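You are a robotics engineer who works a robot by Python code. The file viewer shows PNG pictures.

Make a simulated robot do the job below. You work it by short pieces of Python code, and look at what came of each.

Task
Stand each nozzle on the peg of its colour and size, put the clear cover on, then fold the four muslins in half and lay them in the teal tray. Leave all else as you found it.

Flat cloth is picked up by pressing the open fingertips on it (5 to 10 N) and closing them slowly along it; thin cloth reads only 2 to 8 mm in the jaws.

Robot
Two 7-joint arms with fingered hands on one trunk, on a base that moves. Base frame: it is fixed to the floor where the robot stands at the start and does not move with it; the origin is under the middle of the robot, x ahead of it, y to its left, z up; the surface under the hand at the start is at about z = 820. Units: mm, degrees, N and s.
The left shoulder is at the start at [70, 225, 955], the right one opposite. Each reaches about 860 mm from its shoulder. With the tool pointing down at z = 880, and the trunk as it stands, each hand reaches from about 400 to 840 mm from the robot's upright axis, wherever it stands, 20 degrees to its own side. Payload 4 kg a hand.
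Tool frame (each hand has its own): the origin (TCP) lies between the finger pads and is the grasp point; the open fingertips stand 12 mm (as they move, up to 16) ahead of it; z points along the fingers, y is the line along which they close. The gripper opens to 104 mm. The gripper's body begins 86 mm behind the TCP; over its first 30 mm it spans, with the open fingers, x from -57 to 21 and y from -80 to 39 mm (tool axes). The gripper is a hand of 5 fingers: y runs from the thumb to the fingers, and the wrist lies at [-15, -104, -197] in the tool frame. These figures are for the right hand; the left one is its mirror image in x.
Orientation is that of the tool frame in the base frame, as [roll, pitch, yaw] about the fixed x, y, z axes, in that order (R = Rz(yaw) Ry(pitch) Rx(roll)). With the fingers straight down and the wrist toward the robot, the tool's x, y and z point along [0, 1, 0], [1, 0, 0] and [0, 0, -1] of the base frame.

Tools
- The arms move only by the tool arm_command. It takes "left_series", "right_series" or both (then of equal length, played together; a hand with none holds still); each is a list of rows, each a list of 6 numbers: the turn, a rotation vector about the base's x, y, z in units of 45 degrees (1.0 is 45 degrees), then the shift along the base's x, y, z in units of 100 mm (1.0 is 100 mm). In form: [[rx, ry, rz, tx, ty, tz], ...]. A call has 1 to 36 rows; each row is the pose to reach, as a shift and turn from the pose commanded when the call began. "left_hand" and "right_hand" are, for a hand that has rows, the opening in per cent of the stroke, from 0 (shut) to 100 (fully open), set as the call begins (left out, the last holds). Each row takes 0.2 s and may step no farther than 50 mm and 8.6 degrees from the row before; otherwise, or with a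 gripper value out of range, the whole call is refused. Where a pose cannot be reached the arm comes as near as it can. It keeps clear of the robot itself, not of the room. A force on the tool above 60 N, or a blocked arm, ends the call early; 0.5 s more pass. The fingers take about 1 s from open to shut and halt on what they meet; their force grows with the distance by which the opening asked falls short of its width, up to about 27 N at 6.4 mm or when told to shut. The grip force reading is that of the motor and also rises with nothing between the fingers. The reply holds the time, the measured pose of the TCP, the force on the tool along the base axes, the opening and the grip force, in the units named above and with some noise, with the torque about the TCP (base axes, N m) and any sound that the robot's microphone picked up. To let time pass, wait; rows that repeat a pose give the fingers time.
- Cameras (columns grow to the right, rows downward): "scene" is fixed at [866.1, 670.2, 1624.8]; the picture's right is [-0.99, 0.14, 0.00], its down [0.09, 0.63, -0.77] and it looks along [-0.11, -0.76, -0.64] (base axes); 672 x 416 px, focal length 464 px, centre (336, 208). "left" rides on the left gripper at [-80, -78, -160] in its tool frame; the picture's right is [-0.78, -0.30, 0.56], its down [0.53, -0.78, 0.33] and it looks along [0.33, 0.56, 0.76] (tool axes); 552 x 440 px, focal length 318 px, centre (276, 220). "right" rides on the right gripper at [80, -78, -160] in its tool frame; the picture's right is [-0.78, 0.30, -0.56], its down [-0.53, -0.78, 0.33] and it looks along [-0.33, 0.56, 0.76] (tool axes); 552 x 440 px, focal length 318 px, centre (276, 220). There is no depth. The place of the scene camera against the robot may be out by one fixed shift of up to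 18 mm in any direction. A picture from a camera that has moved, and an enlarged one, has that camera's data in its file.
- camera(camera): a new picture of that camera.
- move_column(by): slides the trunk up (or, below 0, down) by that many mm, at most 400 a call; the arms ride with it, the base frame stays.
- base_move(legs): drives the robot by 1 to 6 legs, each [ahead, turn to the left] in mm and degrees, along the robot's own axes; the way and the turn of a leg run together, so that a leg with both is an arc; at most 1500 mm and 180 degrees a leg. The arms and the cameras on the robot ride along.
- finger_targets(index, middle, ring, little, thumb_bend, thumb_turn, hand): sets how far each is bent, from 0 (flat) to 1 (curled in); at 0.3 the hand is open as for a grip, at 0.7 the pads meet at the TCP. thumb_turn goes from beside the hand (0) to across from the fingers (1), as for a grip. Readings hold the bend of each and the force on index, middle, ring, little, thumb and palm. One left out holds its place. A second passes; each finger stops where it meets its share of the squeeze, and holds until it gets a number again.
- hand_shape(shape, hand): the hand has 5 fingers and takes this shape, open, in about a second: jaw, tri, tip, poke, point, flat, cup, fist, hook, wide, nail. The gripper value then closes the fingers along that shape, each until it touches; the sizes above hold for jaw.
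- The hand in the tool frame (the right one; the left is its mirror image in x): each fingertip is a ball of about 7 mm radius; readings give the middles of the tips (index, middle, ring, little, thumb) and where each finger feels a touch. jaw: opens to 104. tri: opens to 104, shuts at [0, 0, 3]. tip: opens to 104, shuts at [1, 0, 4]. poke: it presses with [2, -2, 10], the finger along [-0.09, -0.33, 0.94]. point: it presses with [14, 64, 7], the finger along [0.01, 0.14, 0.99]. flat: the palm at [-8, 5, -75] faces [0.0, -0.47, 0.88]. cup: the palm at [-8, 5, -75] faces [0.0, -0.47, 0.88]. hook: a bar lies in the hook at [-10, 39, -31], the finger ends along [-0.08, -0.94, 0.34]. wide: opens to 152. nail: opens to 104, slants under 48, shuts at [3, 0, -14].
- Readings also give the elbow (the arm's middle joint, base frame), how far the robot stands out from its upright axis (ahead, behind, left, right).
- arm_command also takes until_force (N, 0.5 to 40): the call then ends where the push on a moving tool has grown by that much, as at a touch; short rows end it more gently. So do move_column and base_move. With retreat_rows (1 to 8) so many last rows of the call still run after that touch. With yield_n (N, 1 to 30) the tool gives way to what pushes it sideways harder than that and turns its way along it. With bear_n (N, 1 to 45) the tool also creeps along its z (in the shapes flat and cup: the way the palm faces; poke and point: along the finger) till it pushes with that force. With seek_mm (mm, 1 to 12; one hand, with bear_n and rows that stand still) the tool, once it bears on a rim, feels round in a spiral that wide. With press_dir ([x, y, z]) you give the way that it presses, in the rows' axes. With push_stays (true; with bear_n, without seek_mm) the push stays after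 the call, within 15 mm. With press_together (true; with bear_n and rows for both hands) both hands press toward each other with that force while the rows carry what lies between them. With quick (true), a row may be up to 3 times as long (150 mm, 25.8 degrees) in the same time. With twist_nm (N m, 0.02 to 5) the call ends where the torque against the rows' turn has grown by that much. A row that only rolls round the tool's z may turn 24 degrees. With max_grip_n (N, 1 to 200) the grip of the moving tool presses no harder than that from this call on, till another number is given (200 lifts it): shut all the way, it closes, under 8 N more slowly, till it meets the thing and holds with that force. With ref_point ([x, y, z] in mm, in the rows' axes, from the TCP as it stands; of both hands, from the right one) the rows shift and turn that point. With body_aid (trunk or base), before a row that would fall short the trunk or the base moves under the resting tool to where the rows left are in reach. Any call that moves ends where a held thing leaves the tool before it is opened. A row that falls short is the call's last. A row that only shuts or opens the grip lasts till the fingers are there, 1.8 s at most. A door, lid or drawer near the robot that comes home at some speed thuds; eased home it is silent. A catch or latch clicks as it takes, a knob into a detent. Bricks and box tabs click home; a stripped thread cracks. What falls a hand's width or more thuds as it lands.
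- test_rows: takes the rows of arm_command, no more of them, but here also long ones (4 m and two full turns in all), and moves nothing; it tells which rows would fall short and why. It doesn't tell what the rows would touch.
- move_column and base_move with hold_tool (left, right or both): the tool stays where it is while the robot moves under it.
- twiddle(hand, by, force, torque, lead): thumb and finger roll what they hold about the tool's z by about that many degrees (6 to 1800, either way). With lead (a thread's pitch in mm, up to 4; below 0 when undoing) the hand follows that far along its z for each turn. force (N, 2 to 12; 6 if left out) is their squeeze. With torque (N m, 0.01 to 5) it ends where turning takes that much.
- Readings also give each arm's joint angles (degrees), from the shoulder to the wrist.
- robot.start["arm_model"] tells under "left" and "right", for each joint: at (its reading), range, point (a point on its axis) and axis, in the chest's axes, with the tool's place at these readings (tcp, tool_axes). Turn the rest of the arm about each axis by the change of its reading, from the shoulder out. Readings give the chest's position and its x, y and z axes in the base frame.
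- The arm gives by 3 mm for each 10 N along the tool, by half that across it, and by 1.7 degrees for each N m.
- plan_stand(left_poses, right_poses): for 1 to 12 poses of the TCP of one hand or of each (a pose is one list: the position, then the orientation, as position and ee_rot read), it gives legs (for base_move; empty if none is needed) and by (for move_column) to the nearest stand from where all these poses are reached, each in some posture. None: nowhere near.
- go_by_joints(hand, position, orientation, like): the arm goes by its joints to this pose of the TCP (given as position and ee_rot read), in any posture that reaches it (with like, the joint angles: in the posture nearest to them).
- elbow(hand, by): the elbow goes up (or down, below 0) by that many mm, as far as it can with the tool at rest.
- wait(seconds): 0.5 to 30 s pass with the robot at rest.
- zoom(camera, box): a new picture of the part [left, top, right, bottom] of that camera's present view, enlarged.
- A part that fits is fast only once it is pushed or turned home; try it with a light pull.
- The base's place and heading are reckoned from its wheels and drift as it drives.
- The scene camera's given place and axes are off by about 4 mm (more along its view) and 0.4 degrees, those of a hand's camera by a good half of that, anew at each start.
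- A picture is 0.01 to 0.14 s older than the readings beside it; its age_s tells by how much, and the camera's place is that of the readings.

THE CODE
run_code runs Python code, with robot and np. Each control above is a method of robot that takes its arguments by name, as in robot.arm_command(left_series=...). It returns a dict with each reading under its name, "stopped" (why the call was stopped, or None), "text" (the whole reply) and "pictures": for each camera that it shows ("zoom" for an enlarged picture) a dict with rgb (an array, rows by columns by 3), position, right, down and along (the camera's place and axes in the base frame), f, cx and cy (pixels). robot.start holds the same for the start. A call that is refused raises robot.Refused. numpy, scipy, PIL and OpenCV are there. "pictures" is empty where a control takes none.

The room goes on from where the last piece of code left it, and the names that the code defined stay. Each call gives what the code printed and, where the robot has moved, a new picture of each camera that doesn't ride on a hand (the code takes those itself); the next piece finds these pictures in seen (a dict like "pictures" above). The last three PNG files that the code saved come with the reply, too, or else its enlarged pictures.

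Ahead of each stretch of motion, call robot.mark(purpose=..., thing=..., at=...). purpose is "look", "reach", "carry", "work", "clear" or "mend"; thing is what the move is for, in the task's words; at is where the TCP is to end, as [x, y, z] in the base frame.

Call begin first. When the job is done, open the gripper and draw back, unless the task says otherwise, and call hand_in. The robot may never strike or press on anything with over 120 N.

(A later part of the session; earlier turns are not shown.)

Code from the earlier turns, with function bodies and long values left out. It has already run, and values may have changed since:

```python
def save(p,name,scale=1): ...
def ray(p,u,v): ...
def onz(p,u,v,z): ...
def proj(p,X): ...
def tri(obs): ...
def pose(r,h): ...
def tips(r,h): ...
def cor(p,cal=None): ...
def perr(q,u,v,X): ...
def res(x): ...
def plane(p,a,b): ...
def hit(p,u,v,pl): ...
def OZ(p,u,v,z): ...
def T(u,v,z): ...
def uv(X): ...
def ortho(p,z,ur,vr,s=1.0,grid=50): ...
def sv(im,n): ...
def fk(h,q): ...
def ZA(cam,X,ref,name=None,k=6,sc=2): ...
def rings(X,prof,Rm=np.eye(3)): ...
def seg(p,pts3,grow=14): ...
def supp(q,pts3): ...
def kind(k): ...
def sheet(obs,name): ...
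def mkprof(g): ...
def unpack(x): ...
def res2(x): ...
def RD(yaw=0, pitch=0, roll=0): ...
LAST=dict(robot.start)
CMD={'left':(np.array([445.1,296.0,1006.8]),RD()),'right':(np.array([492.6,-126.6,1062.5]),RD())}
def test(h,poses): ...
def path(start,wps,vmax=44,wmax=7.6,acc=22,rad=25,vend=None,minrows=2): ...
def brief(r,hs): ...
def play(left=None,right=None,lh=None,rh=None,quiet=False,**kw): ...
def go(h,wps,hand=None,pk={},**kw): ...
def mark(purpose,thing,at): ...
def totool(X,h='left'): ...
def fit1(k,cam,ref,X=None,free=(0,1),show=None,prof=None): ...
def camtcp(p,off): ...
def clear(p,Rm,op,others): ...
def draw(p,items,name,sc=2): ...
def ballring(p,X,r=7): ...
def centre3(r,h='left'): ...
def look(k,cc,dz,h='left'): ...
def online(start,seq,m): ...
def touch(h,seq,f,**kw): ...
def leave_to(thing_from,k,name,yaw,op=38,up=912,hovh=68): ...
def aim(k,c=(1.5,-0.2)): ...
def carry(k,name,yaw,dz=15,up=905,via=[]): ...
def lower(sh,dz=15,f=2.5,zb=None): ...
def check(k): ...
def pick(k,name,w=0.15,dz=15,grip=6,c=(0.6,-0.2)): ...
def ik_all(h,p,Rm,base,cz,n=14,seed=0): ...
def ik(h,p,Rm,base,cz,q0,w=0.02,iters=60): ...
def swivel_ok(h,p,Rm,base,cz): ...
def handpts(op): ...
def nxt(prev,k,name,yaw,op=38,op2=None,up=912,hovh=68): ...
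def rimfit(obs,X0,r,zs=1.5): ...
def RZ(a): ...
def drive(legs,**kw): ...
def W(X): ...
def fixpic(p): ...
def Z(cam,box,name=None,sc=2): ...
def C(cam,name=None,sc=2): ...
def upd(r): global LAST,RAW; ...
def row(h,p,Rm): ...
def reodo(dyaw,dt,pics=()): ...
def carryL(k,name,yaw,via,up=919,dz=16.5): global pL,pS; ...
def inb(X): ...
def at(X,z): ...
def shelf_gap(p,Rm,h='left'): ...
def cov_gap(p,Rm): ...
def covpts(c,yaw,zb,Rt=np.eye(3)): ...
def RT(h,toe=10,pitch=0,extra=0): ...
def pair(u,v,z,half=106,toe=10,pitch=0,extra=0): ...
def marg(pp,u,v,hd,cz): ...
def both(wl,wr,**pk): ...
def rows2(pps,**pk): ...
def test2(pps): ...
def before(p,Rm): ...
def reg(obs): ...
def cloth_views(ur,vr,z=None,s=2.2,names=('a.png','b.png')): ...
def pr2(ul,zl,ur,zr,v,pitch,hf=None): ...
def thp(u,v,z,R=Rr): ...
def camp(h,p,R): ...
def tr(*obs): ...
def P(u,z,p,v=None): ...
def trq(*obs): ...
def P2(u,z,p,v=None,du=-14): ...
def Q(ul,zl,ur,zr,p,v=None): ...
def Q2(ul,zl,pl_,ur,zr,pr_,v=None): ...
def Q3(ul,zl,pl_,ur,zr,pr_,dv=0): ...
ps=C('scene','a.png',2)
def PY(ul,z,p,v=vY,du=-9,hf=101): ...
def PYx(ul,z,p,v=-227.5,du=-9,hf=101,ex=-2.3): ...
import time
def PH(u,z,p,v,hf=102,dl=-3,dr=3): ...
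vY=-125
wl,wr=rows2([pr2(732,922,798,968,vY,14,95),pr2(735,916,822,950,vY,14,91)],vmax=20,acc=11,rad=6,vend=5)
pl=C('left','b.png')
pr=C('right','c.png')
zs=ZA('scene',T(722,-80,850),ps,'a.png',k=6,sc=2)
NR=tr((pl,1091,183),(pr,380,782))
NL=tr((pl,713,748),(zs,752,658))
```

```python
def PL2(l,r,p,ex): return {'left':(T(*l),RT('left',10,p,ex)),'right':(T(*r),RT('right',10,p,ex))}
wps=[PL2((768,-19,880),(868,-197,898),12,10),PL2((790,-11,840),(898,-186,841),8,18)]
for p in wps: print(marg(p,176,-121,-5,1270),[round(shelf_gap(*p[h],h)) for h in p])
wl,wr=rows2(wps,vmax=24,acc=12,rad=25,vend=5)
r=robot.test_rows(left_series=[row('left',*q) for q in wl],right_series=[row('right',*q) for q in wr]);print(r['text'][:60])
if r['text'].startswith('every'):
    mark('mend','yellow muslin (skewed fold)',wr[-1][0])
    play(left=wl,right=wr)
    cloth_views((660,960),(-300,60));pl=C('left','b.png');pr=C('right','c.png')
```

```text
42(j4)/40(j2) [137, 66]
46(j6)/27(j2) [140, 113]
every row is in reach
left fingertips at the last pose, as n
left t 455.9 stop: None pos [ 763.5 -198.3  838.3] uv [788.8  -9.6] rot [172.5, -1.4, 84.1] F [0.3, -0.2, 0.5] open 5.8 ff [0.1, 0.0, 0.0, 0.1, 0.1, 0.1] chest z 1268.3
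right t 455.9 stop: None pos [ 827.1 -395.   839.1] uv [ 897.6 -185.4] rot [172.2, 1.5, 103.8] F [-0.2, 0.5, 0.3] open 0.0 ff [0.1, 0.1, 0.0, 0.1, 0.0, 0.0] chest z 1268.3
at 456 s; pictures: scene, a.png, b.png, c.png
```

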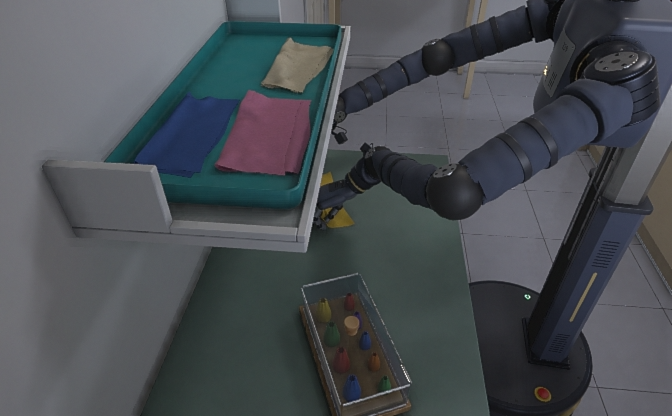

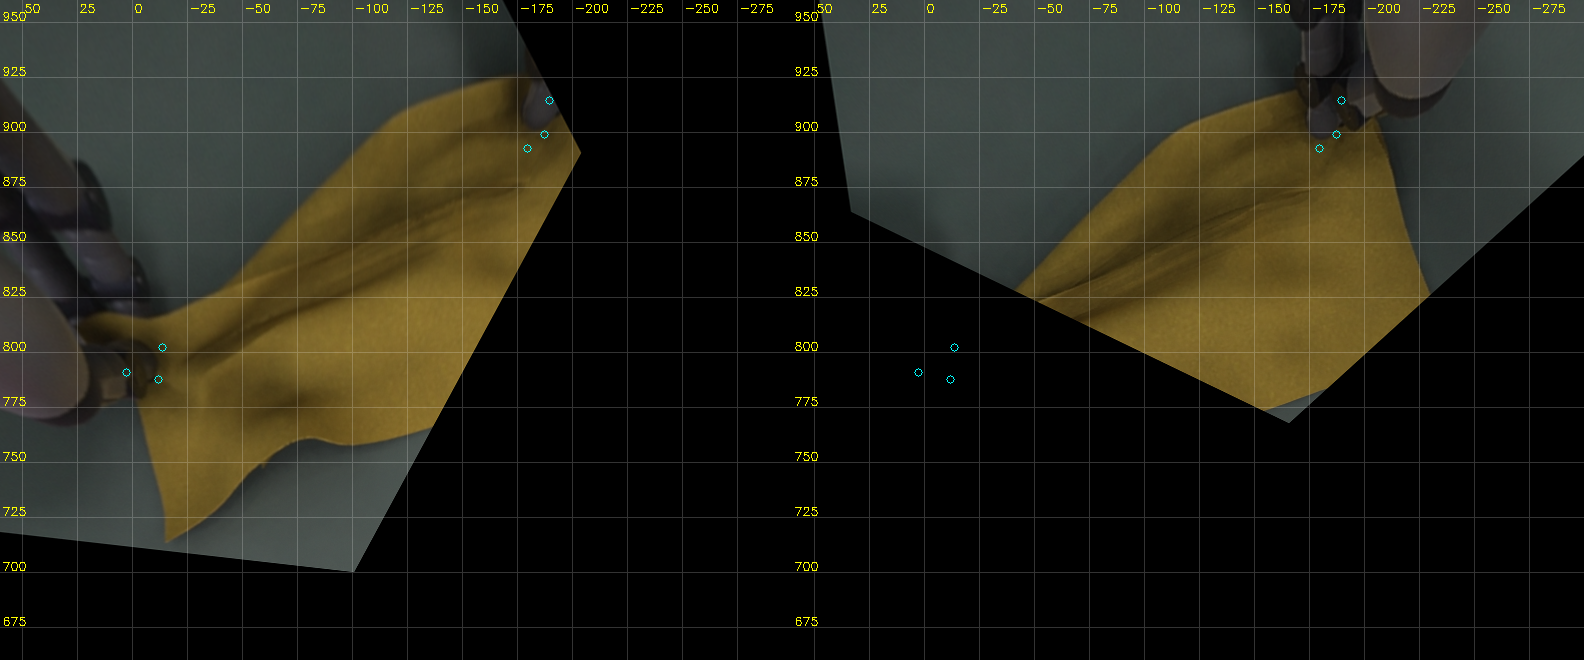

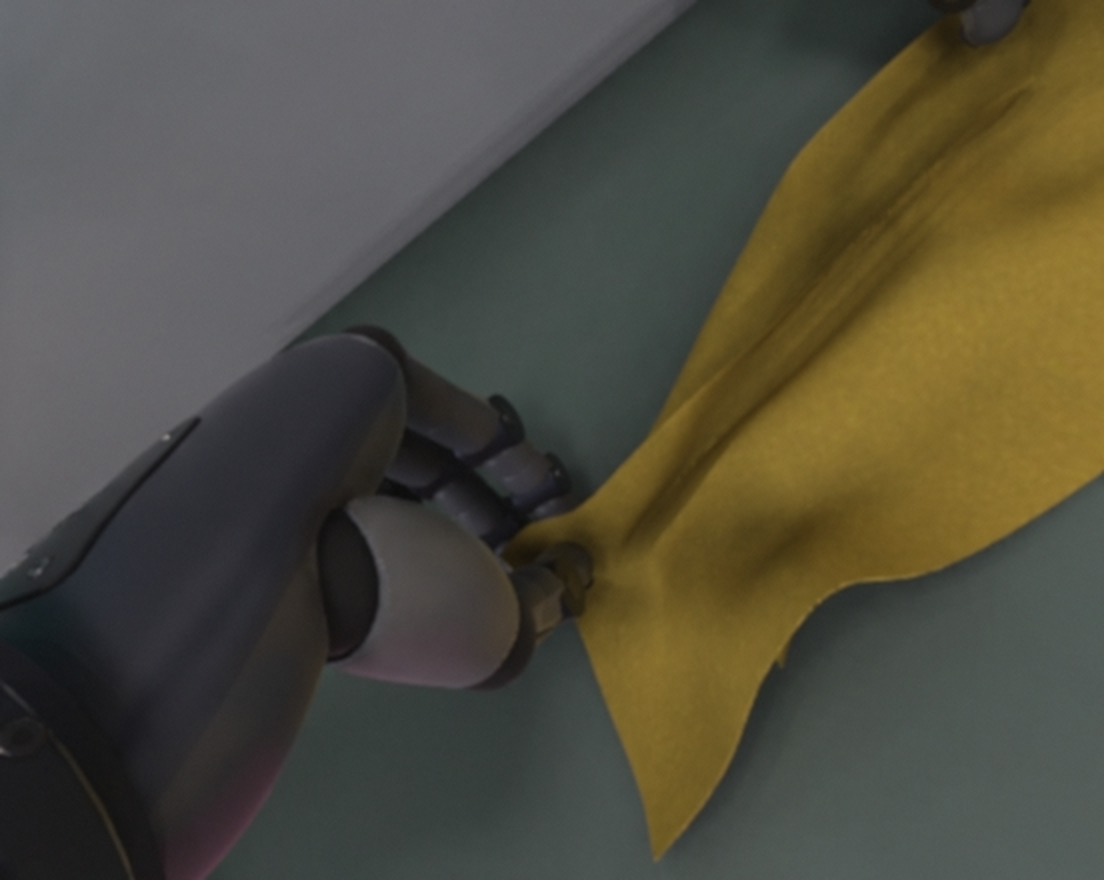

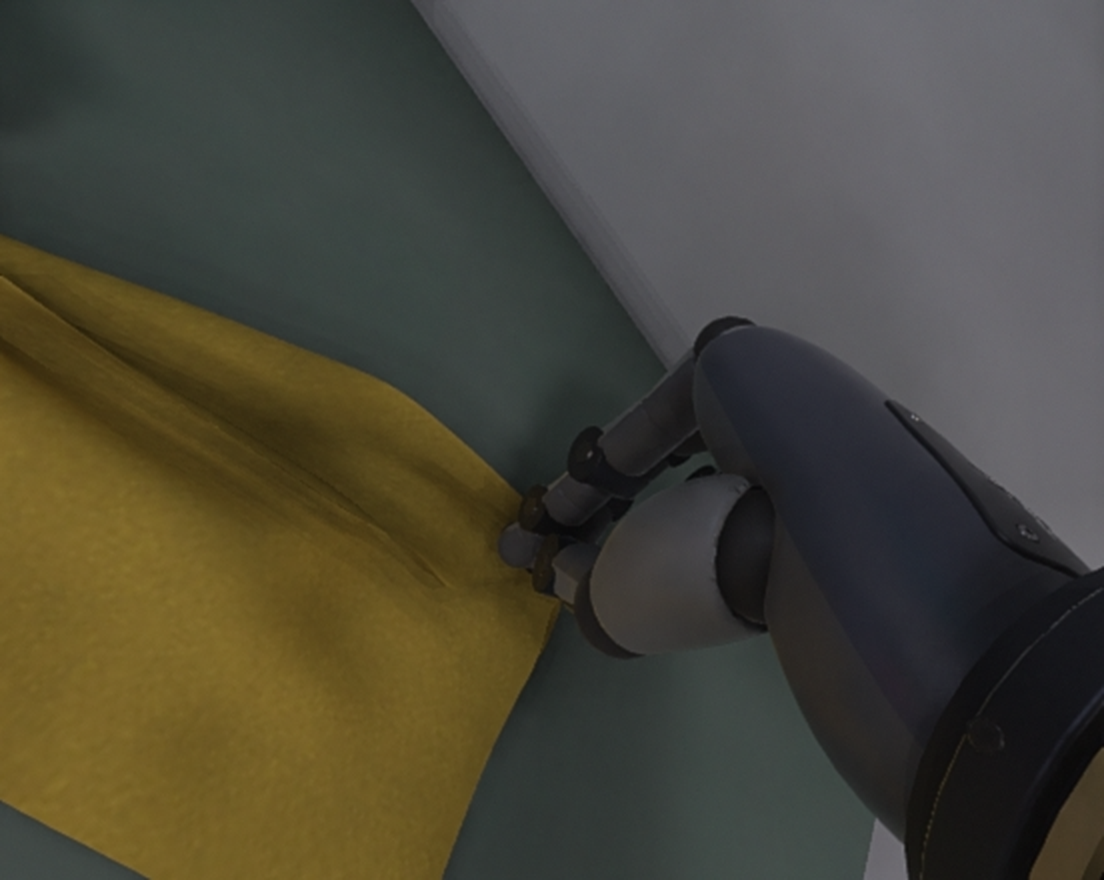

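```python
wps=[PL2((790,-11,868),(898,-186,869),10,18),PL2((757,-21,885),(835,-208,885),12,18)]
wl,wr=rows2(wps,vmax=28,acc=12,rad=18,vend=6)
wl=[CMD['left']]+wl;wr=[CMD['right']]+wr
mark('clear','yellow muslin',wr[-1][0])
play(left=wl,right=wr,lh=50,rh=50,max_grip_n=200)
for h in ('left','right'): print(uv(tips(LAST,h)).round(1).tolist(),LAST[h+'_fingertips'])
cloth_views((660,960),(-300,60));pl=C('left','b.png');pr=C('right','c.png')
```

```text
!! off by left [-0.9  0.9 -3.5]
left t 458.6 stop: None pos [ 729.  -200.8  881.5] uv [755.9 -20.3] rot [168.6, -2.1, 84.3] F [-0.2, -0.5, 0.3] open 51.5 ff [0.1, 0.1, 0.0, 0.0, 0.0, 0.1] chest z 1270.5
right t 458.6 stop: None pos [ 762.1 -402.9  883.5] uv [ 836.4 -208.6] rot [168.3, 2.1, 104.0] F [-0.1, 0.3, -0.4] open 51.8 ff [0.1, 0.0, 0.0, 0.1, 0.0, 0.0] chest z 1270.5
[[789.4, -21.2, 883.6], [787.3, -5.0, 884.3], [785.4, 10.8, 889.4], [782.1, 25.9, 901.0], [722.6, -24.8, 871.5]] [[-5.6, 32.9, 4.3], [10.8, 33.1, 4.2], [26.9, 34.3, -0.1], [42.7, 35.4, -11.2], [-0.1, -34.9, 3.2]]
[[862.7, -187.7, 886.4], [871.9, -203.0, 886.0], [879.1, -217.3, 891.5], [884.8, -231.2, 903.8], [808.1, -224.0, 873.0]] [[6.1, 32.9, 3.6], [-11.7, 33.7, 4.9], [-27.9, 34.4, 0.0], [-43.3, 35.3, -11.8], [0.0, -33.7, 3.7]]
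at 459 s; pictures: scene, a.png, b.png, c.png
```

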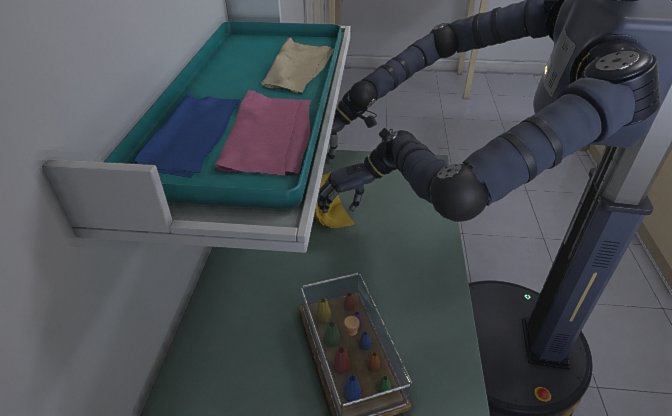

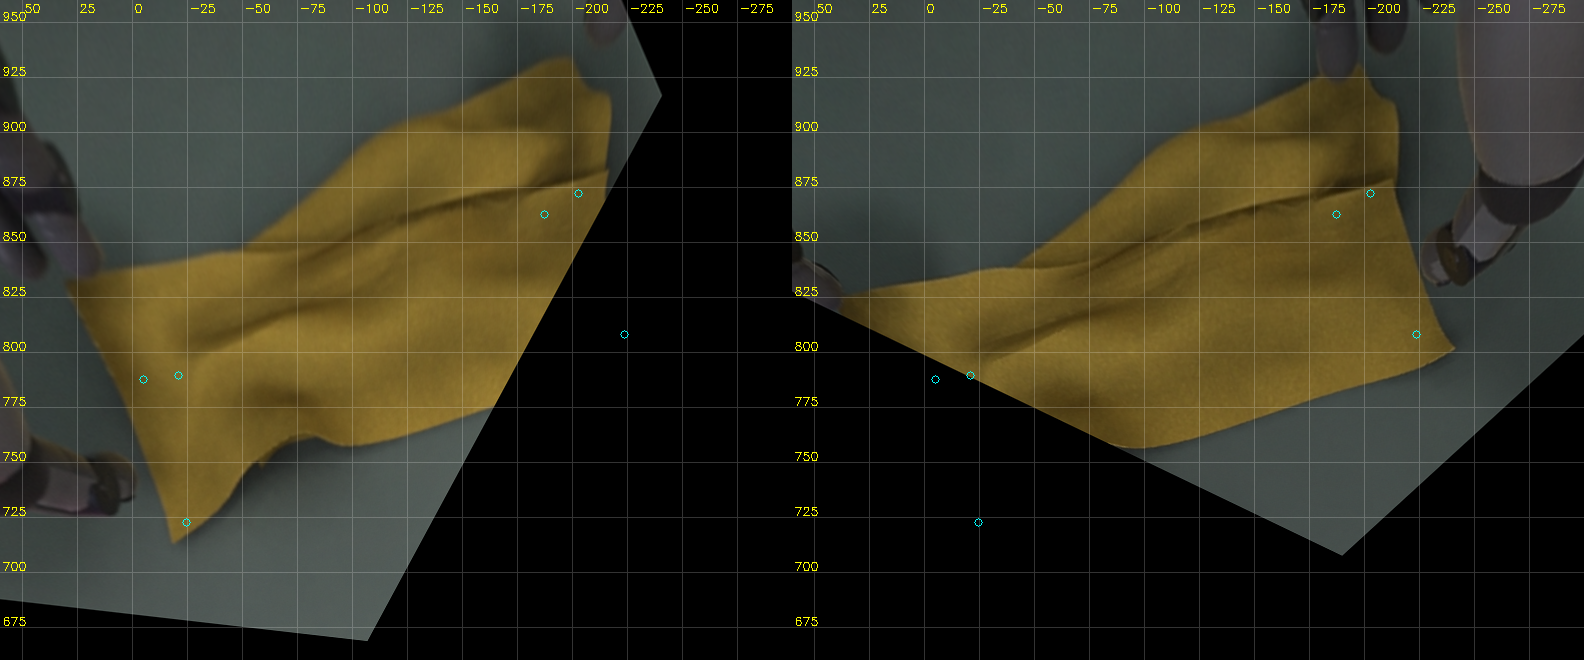

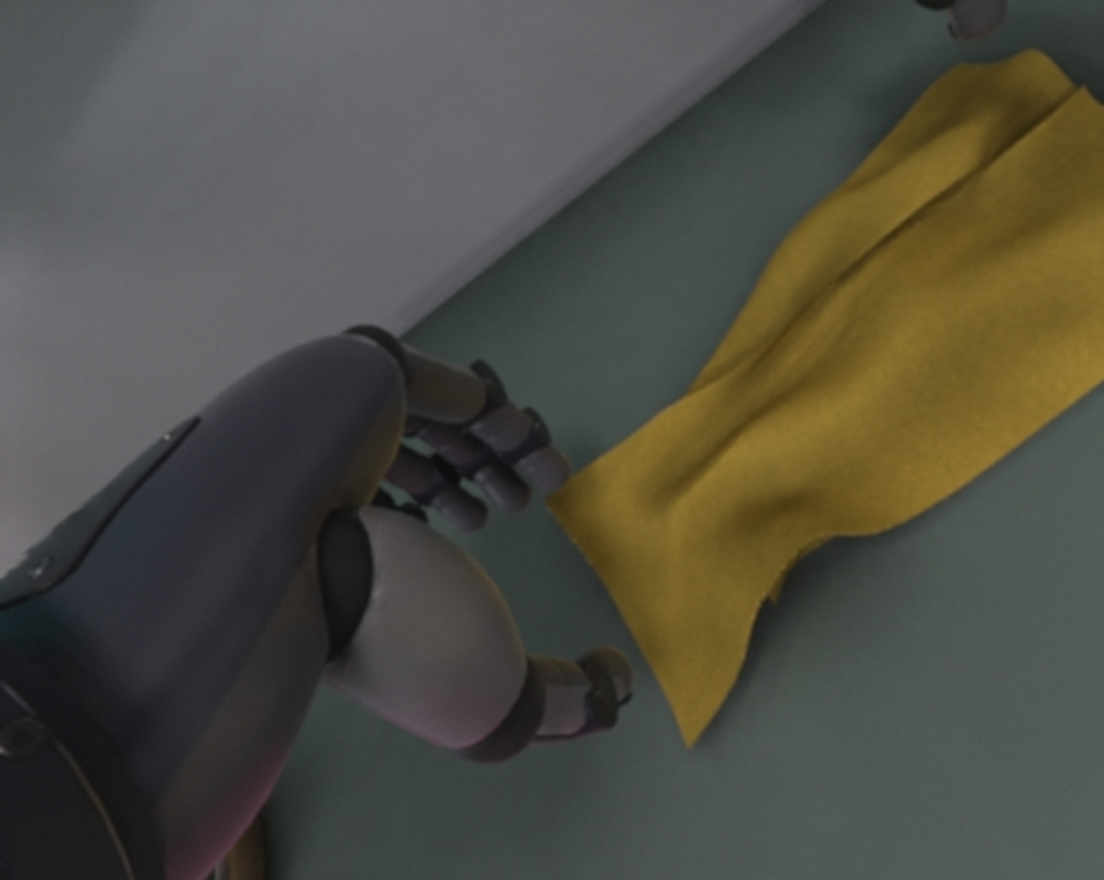

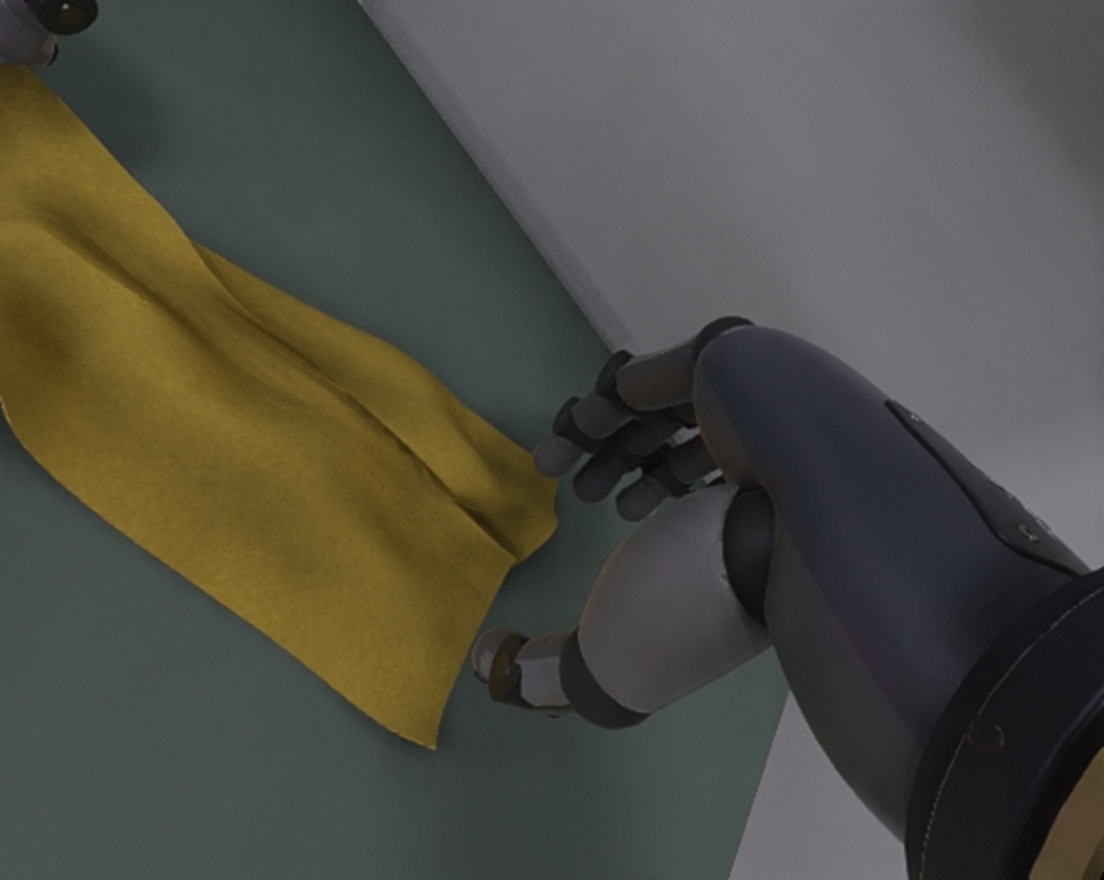

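```python
tL=np.array([0,-34.6,3.4]);tR=np.array([0,-33.9,3.5])
def TH(l,r,p,ex,z=None):
    Rl_,Rr_=RT('left',10,p,ex),RT('right',10,p,ex)
    return {'left':(T(*l)-Rl_@tL,Rl_),'right':(T(*r)-Rr_@tR,Rr_)}
wl,wr=rows2([TH((729,-26,835),(811,-223.5,835),13,18)],vmax=22,acc=12,vend=5)
mark('mend','yellow muslin (spread it)',wr[-1][0])
play(left=wl,right=wr)
play(left=[CMD['left']]*4,right=[CMD['right']]*4,bear_n=5.5)
for h in ('left','right'): print(uv(tips(LAST,h)).round(1).tolist())
cloth_views((660,960),(-300,60));pl=C('left','b.png');pr=C('right','c.png')
```

```text
left t 459.8 stop: None pos [ 734.1 -203.4  844.4] uv [761.5 -21.6] rot [167.8, -2.2, 84.3] F [-0.7, -0.2, 0.3] open 51.5 ff [0.0, 0.0, 0.0, 0.0, 0.0, 0.0] chest z 1271.0
right t 459.8 stop: None pos [ 764.8 -402.2  843.8] uv [ 838.9 -207.3] rot [167.6, 2.3, 104.0] F [0.4, 0.2, 0.2] open 51.8 ff [0.0, 0.1, 0.0, 0.0, 0.0, 0.1] chest z 1271.0
left t 461.0 stop: None pos [ 734.5 -202.4  839.7] uv [761.6 -20.6] rot [167.8, -2.1, 84.3] F [-2.3, 0.7, 5.4] open 51.6 ff [0.1, 0.0, 0.0, 0.0, 0.8, 0.0] chest z 1272.3
right t 461.0 stop: None pos [ 767. -402.  839.] uv [ 841.  -206.6] rot [167.7, 2.3, 104.0] F [-1.0, 0.0, 3.6] open 51.8 ff [0.0, 0.0, 0.1, 0.0, 0.2, 0.0] chest z 1272.3
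[[795.1, -21.5, 842.2], [793.0, -5.3, 843.0], [791.0, 10.5, 848.0], [787.5, 25.6, 859.7], [728.9, -22.9, 829.1]]
[[867.2, -185.7, 842.2], [876.4, -200.9, 841.9], [883.6, -215.2, 847.4], [889.1, -229.2, 859.8], [812.8, -222.0, 828.2]]
at 461 s; pictures: scene, a.png, b.png, c.png
```

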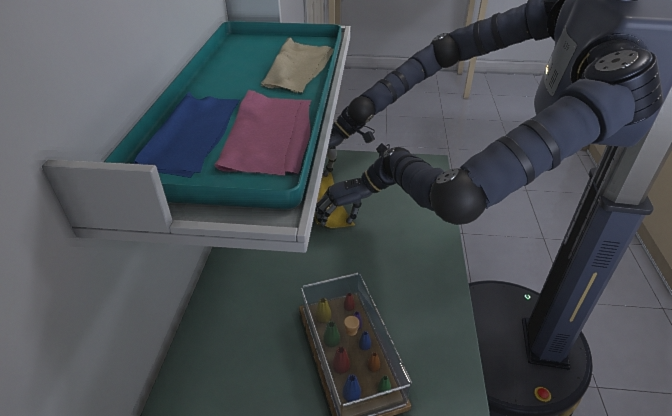

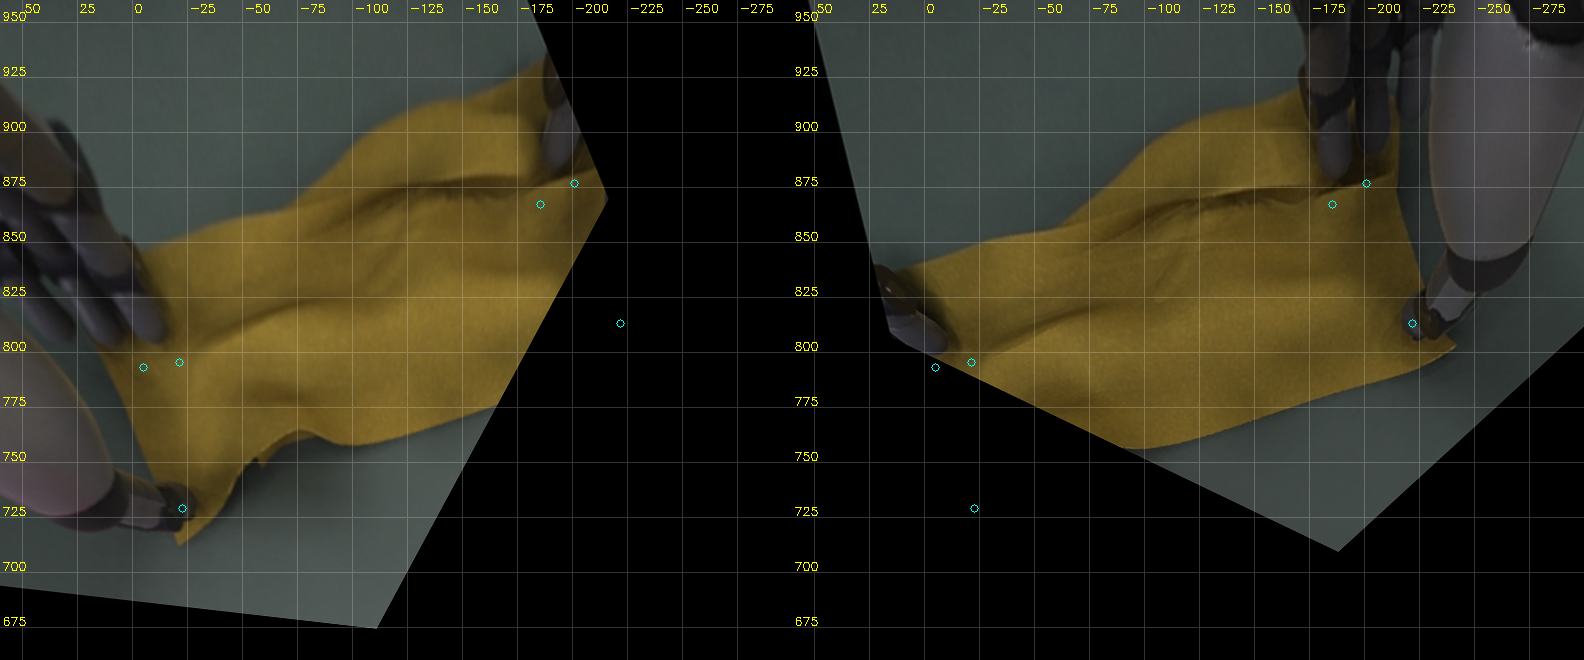

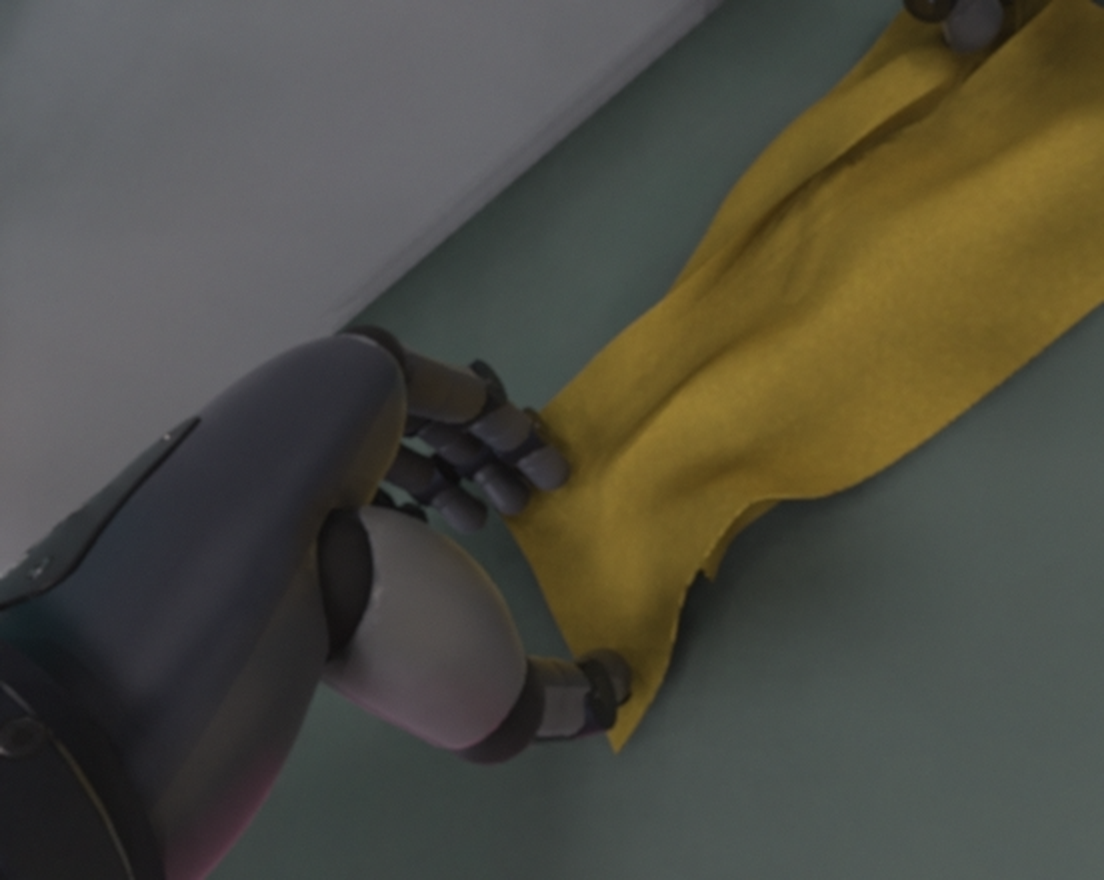

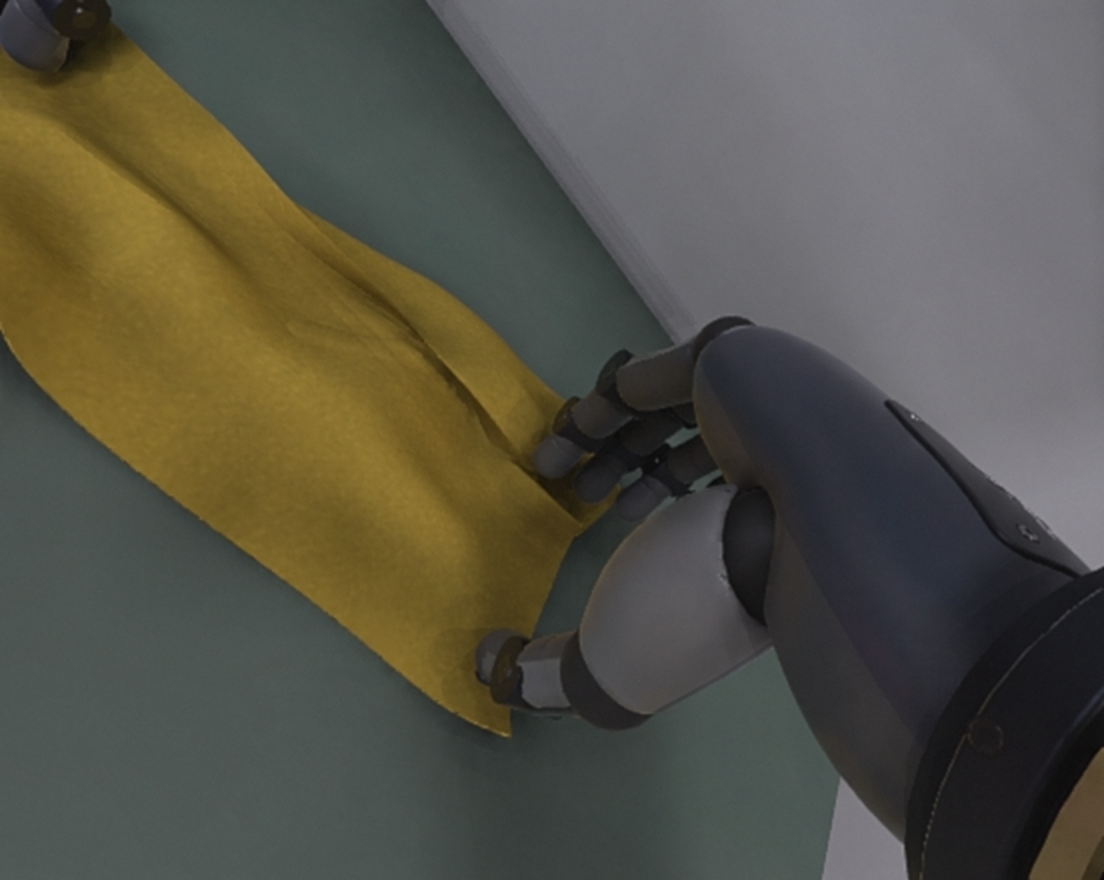

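```python
def thumb(h): return uv(pose(LAST,h)[0]+pose(LAST,h)[1]@(tL if h=='left' else tR))
a,b=thumb('left'),thumb('right');print(a,b)
wl,wr=rows2([TH((672,-32,a[2]),(722,-245,b[2]),13,11)],vmax=12,acc=6,vend=4)
mark('mend','yellow muslin (spread it)',wr[-1][0])
play(left=wl,right=wr,bear_n=6)
for h in ('left','right'): print(uv(tips(LAST,h)).round(1).tolist())
cloth_views((630,960),(-300,60));pl=C('left','b.png');pr=C('right','c.png')
```

```text
[728.8 -24.9 829.1] [ 812.5 -222.1  828.4]
left t 463.5 stop: None pos [ 683.4 -202.3  840.5] uv [712.  -32.7] rot [166.4, -2.3, 77.8] F [7.1, -1.8, 13.8] open 57.3 ff [0.0, 0.0, 0.0, 0.1, 13.1, 0.0] chest z 1271.2
right t 463.5 stop: None pos [ 680.7 -405.6  840.7] uv [ 758.  -230.7] rot [166.4, 1.9, 96.8] F [9.0, 0.2, 14.5] open 59.7 ff [0.0, 0.0, 0.1, 0.0, 2.5, 0.0] chest z 1271.2
[[745.1, -37.5, 843.8], [744.8, -21.1, 844.6], [744.5, -5.2, 849.7], [742.5, 10.1, 861.4], [679.8, -33.6, 829.4]]
[[786.6, -213.3, 844.7], [793.9, -229.6, 844.2], [799.1, -244.8, 849.7], [802.6, -259.5, 861.9], [728.2, -240.5, 830.4]]
at 465 s; pictures: scene, a.png, b.png, c.png
```

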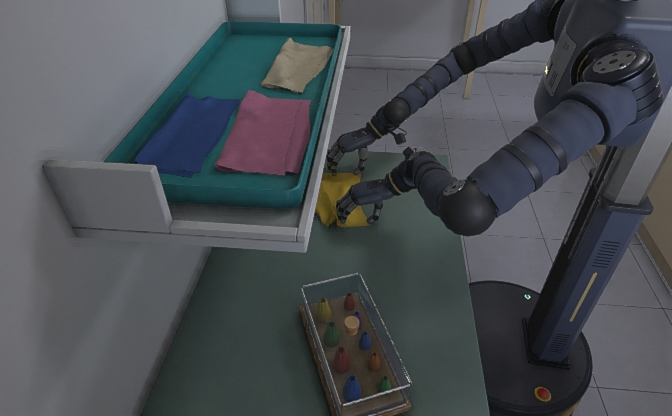

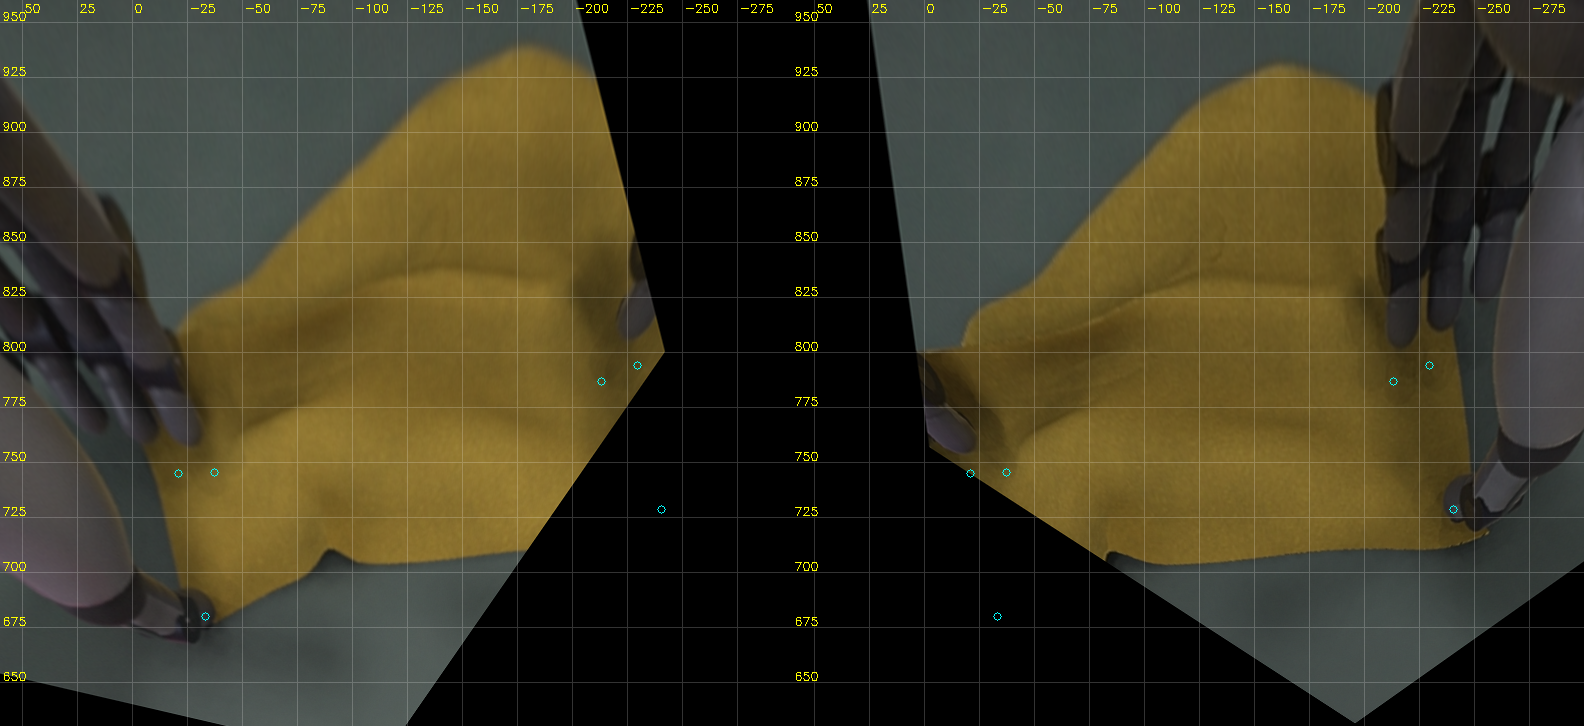

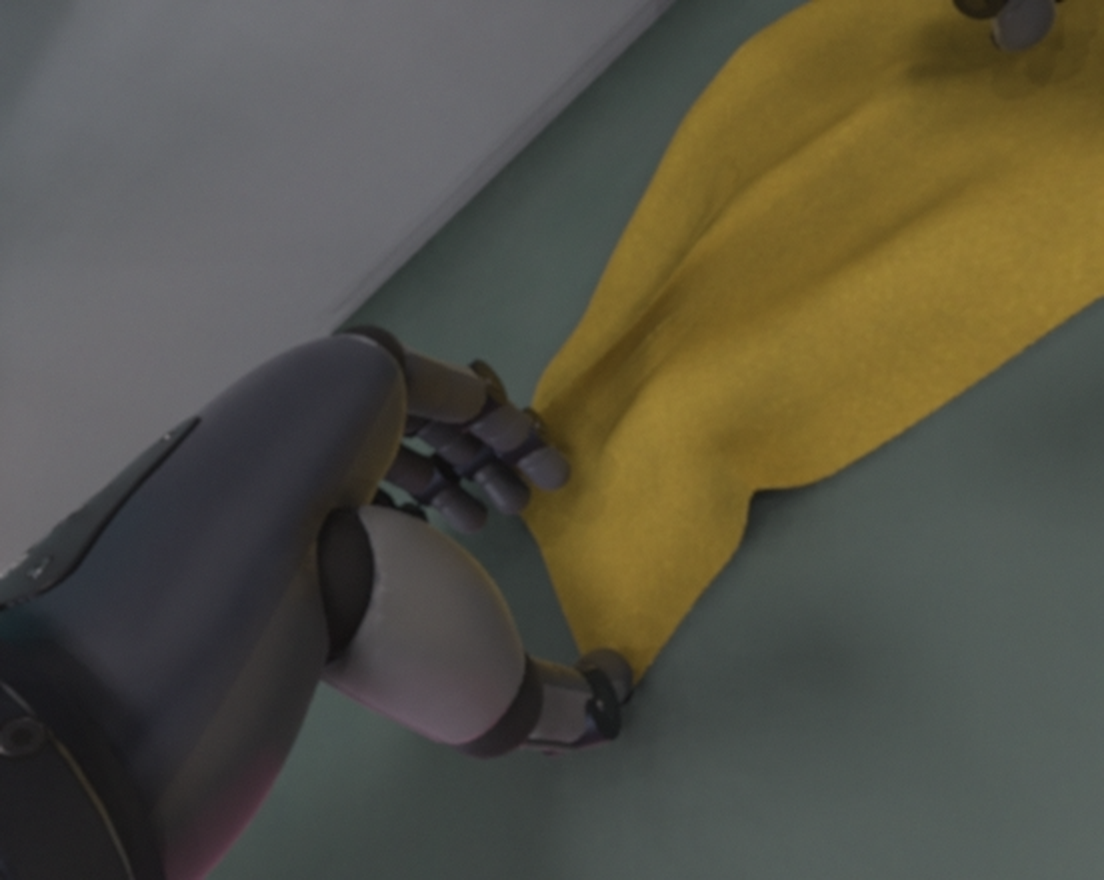

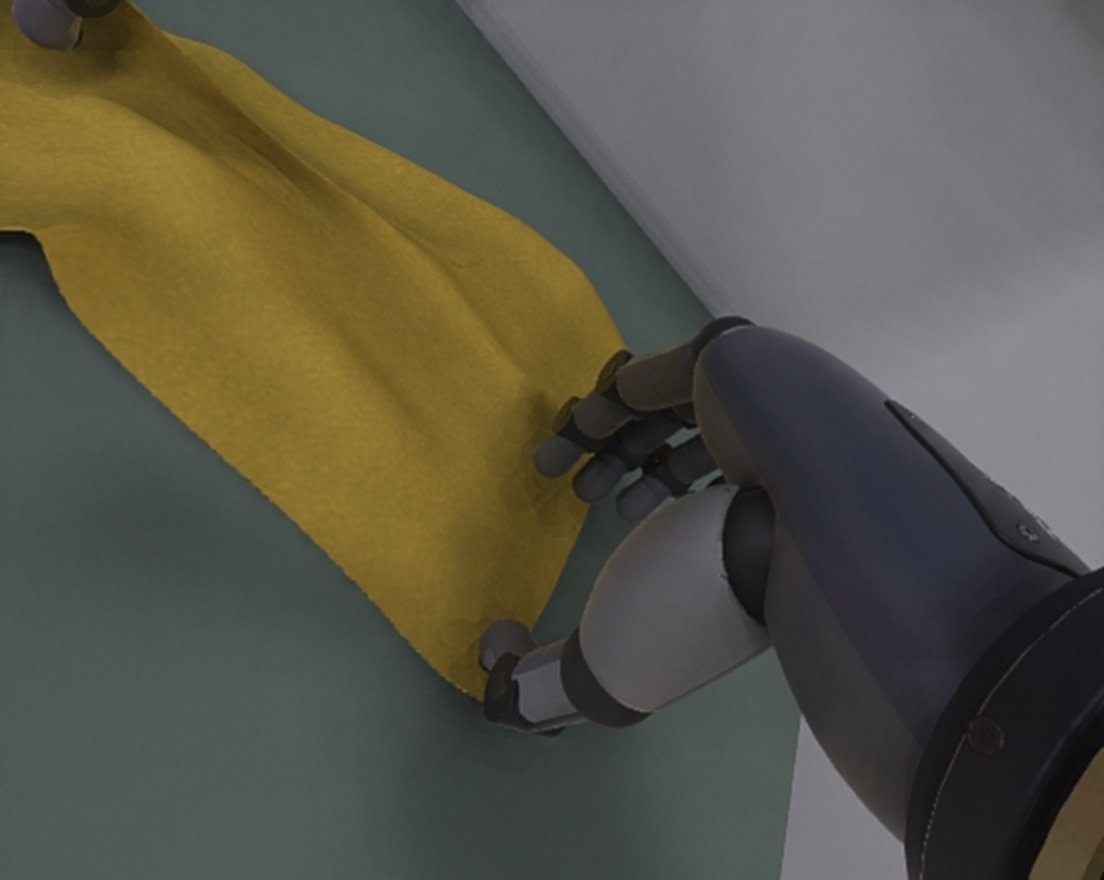

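```python
a,b=thumb('left'),thumb('right');print(a,b)
wl,wr=rows2([TH((638,-37,a[2]+0.5),(660,-256,b[2]+0.5),13,5)],vmax=12,acc=6,vend=4)
mark('mend','yellow muslin (spread it)',wr[-1][0])
play(left=wl,right=wr,bear_n=5)
for h in ('left','right'): print(uv(tips(LAST,h)).round(1).tolist())
cloth_views((590,930),(-300,60));pl=C('left','b.png');pr=C('right','c.png')
```

```text
[679.1 -33.2 829.1] [ 728.1 -242.4  829.3]
left t 466.8 stop: None pos [ 640.7 -198.1  837.4] uv [669.5 -38.9] rot [167.3, -2.2, 71.1] F [5.9, -0.7, 9.2] open 49.9 ff [0.0, 0.0, 0.1, 0.0, 8.6, 0.0] chest z 1271.2
right t 466.8 stop: None pos [ 611.9 -407.2  835.8] uv [ 691.6 -248.8] rot [167.3, 2.2, 91.1] F [6.7, -0.9, 11.3] open 57.4 ff [0.1, 0.0, 0.0, 0.0, 1.6, 0.1] chest z 1271.2
[[701.9, -47.4, 840.2], [703.5, -31.1, 841.0], [705.1, -15.3, 846.1], [705.1, 0.1, 857.7], [642.7, -37.2, 830.4]]
[[721.8, -234.2, 839.3], [727.4, -251.2, 838.9], [731.2, -266.8, 844.4], [733.4, -281.6, 856.7], [662.9, -256.8, 828.9]]
at 467 s; pictures: scene, a.png, b.png, c.png
```

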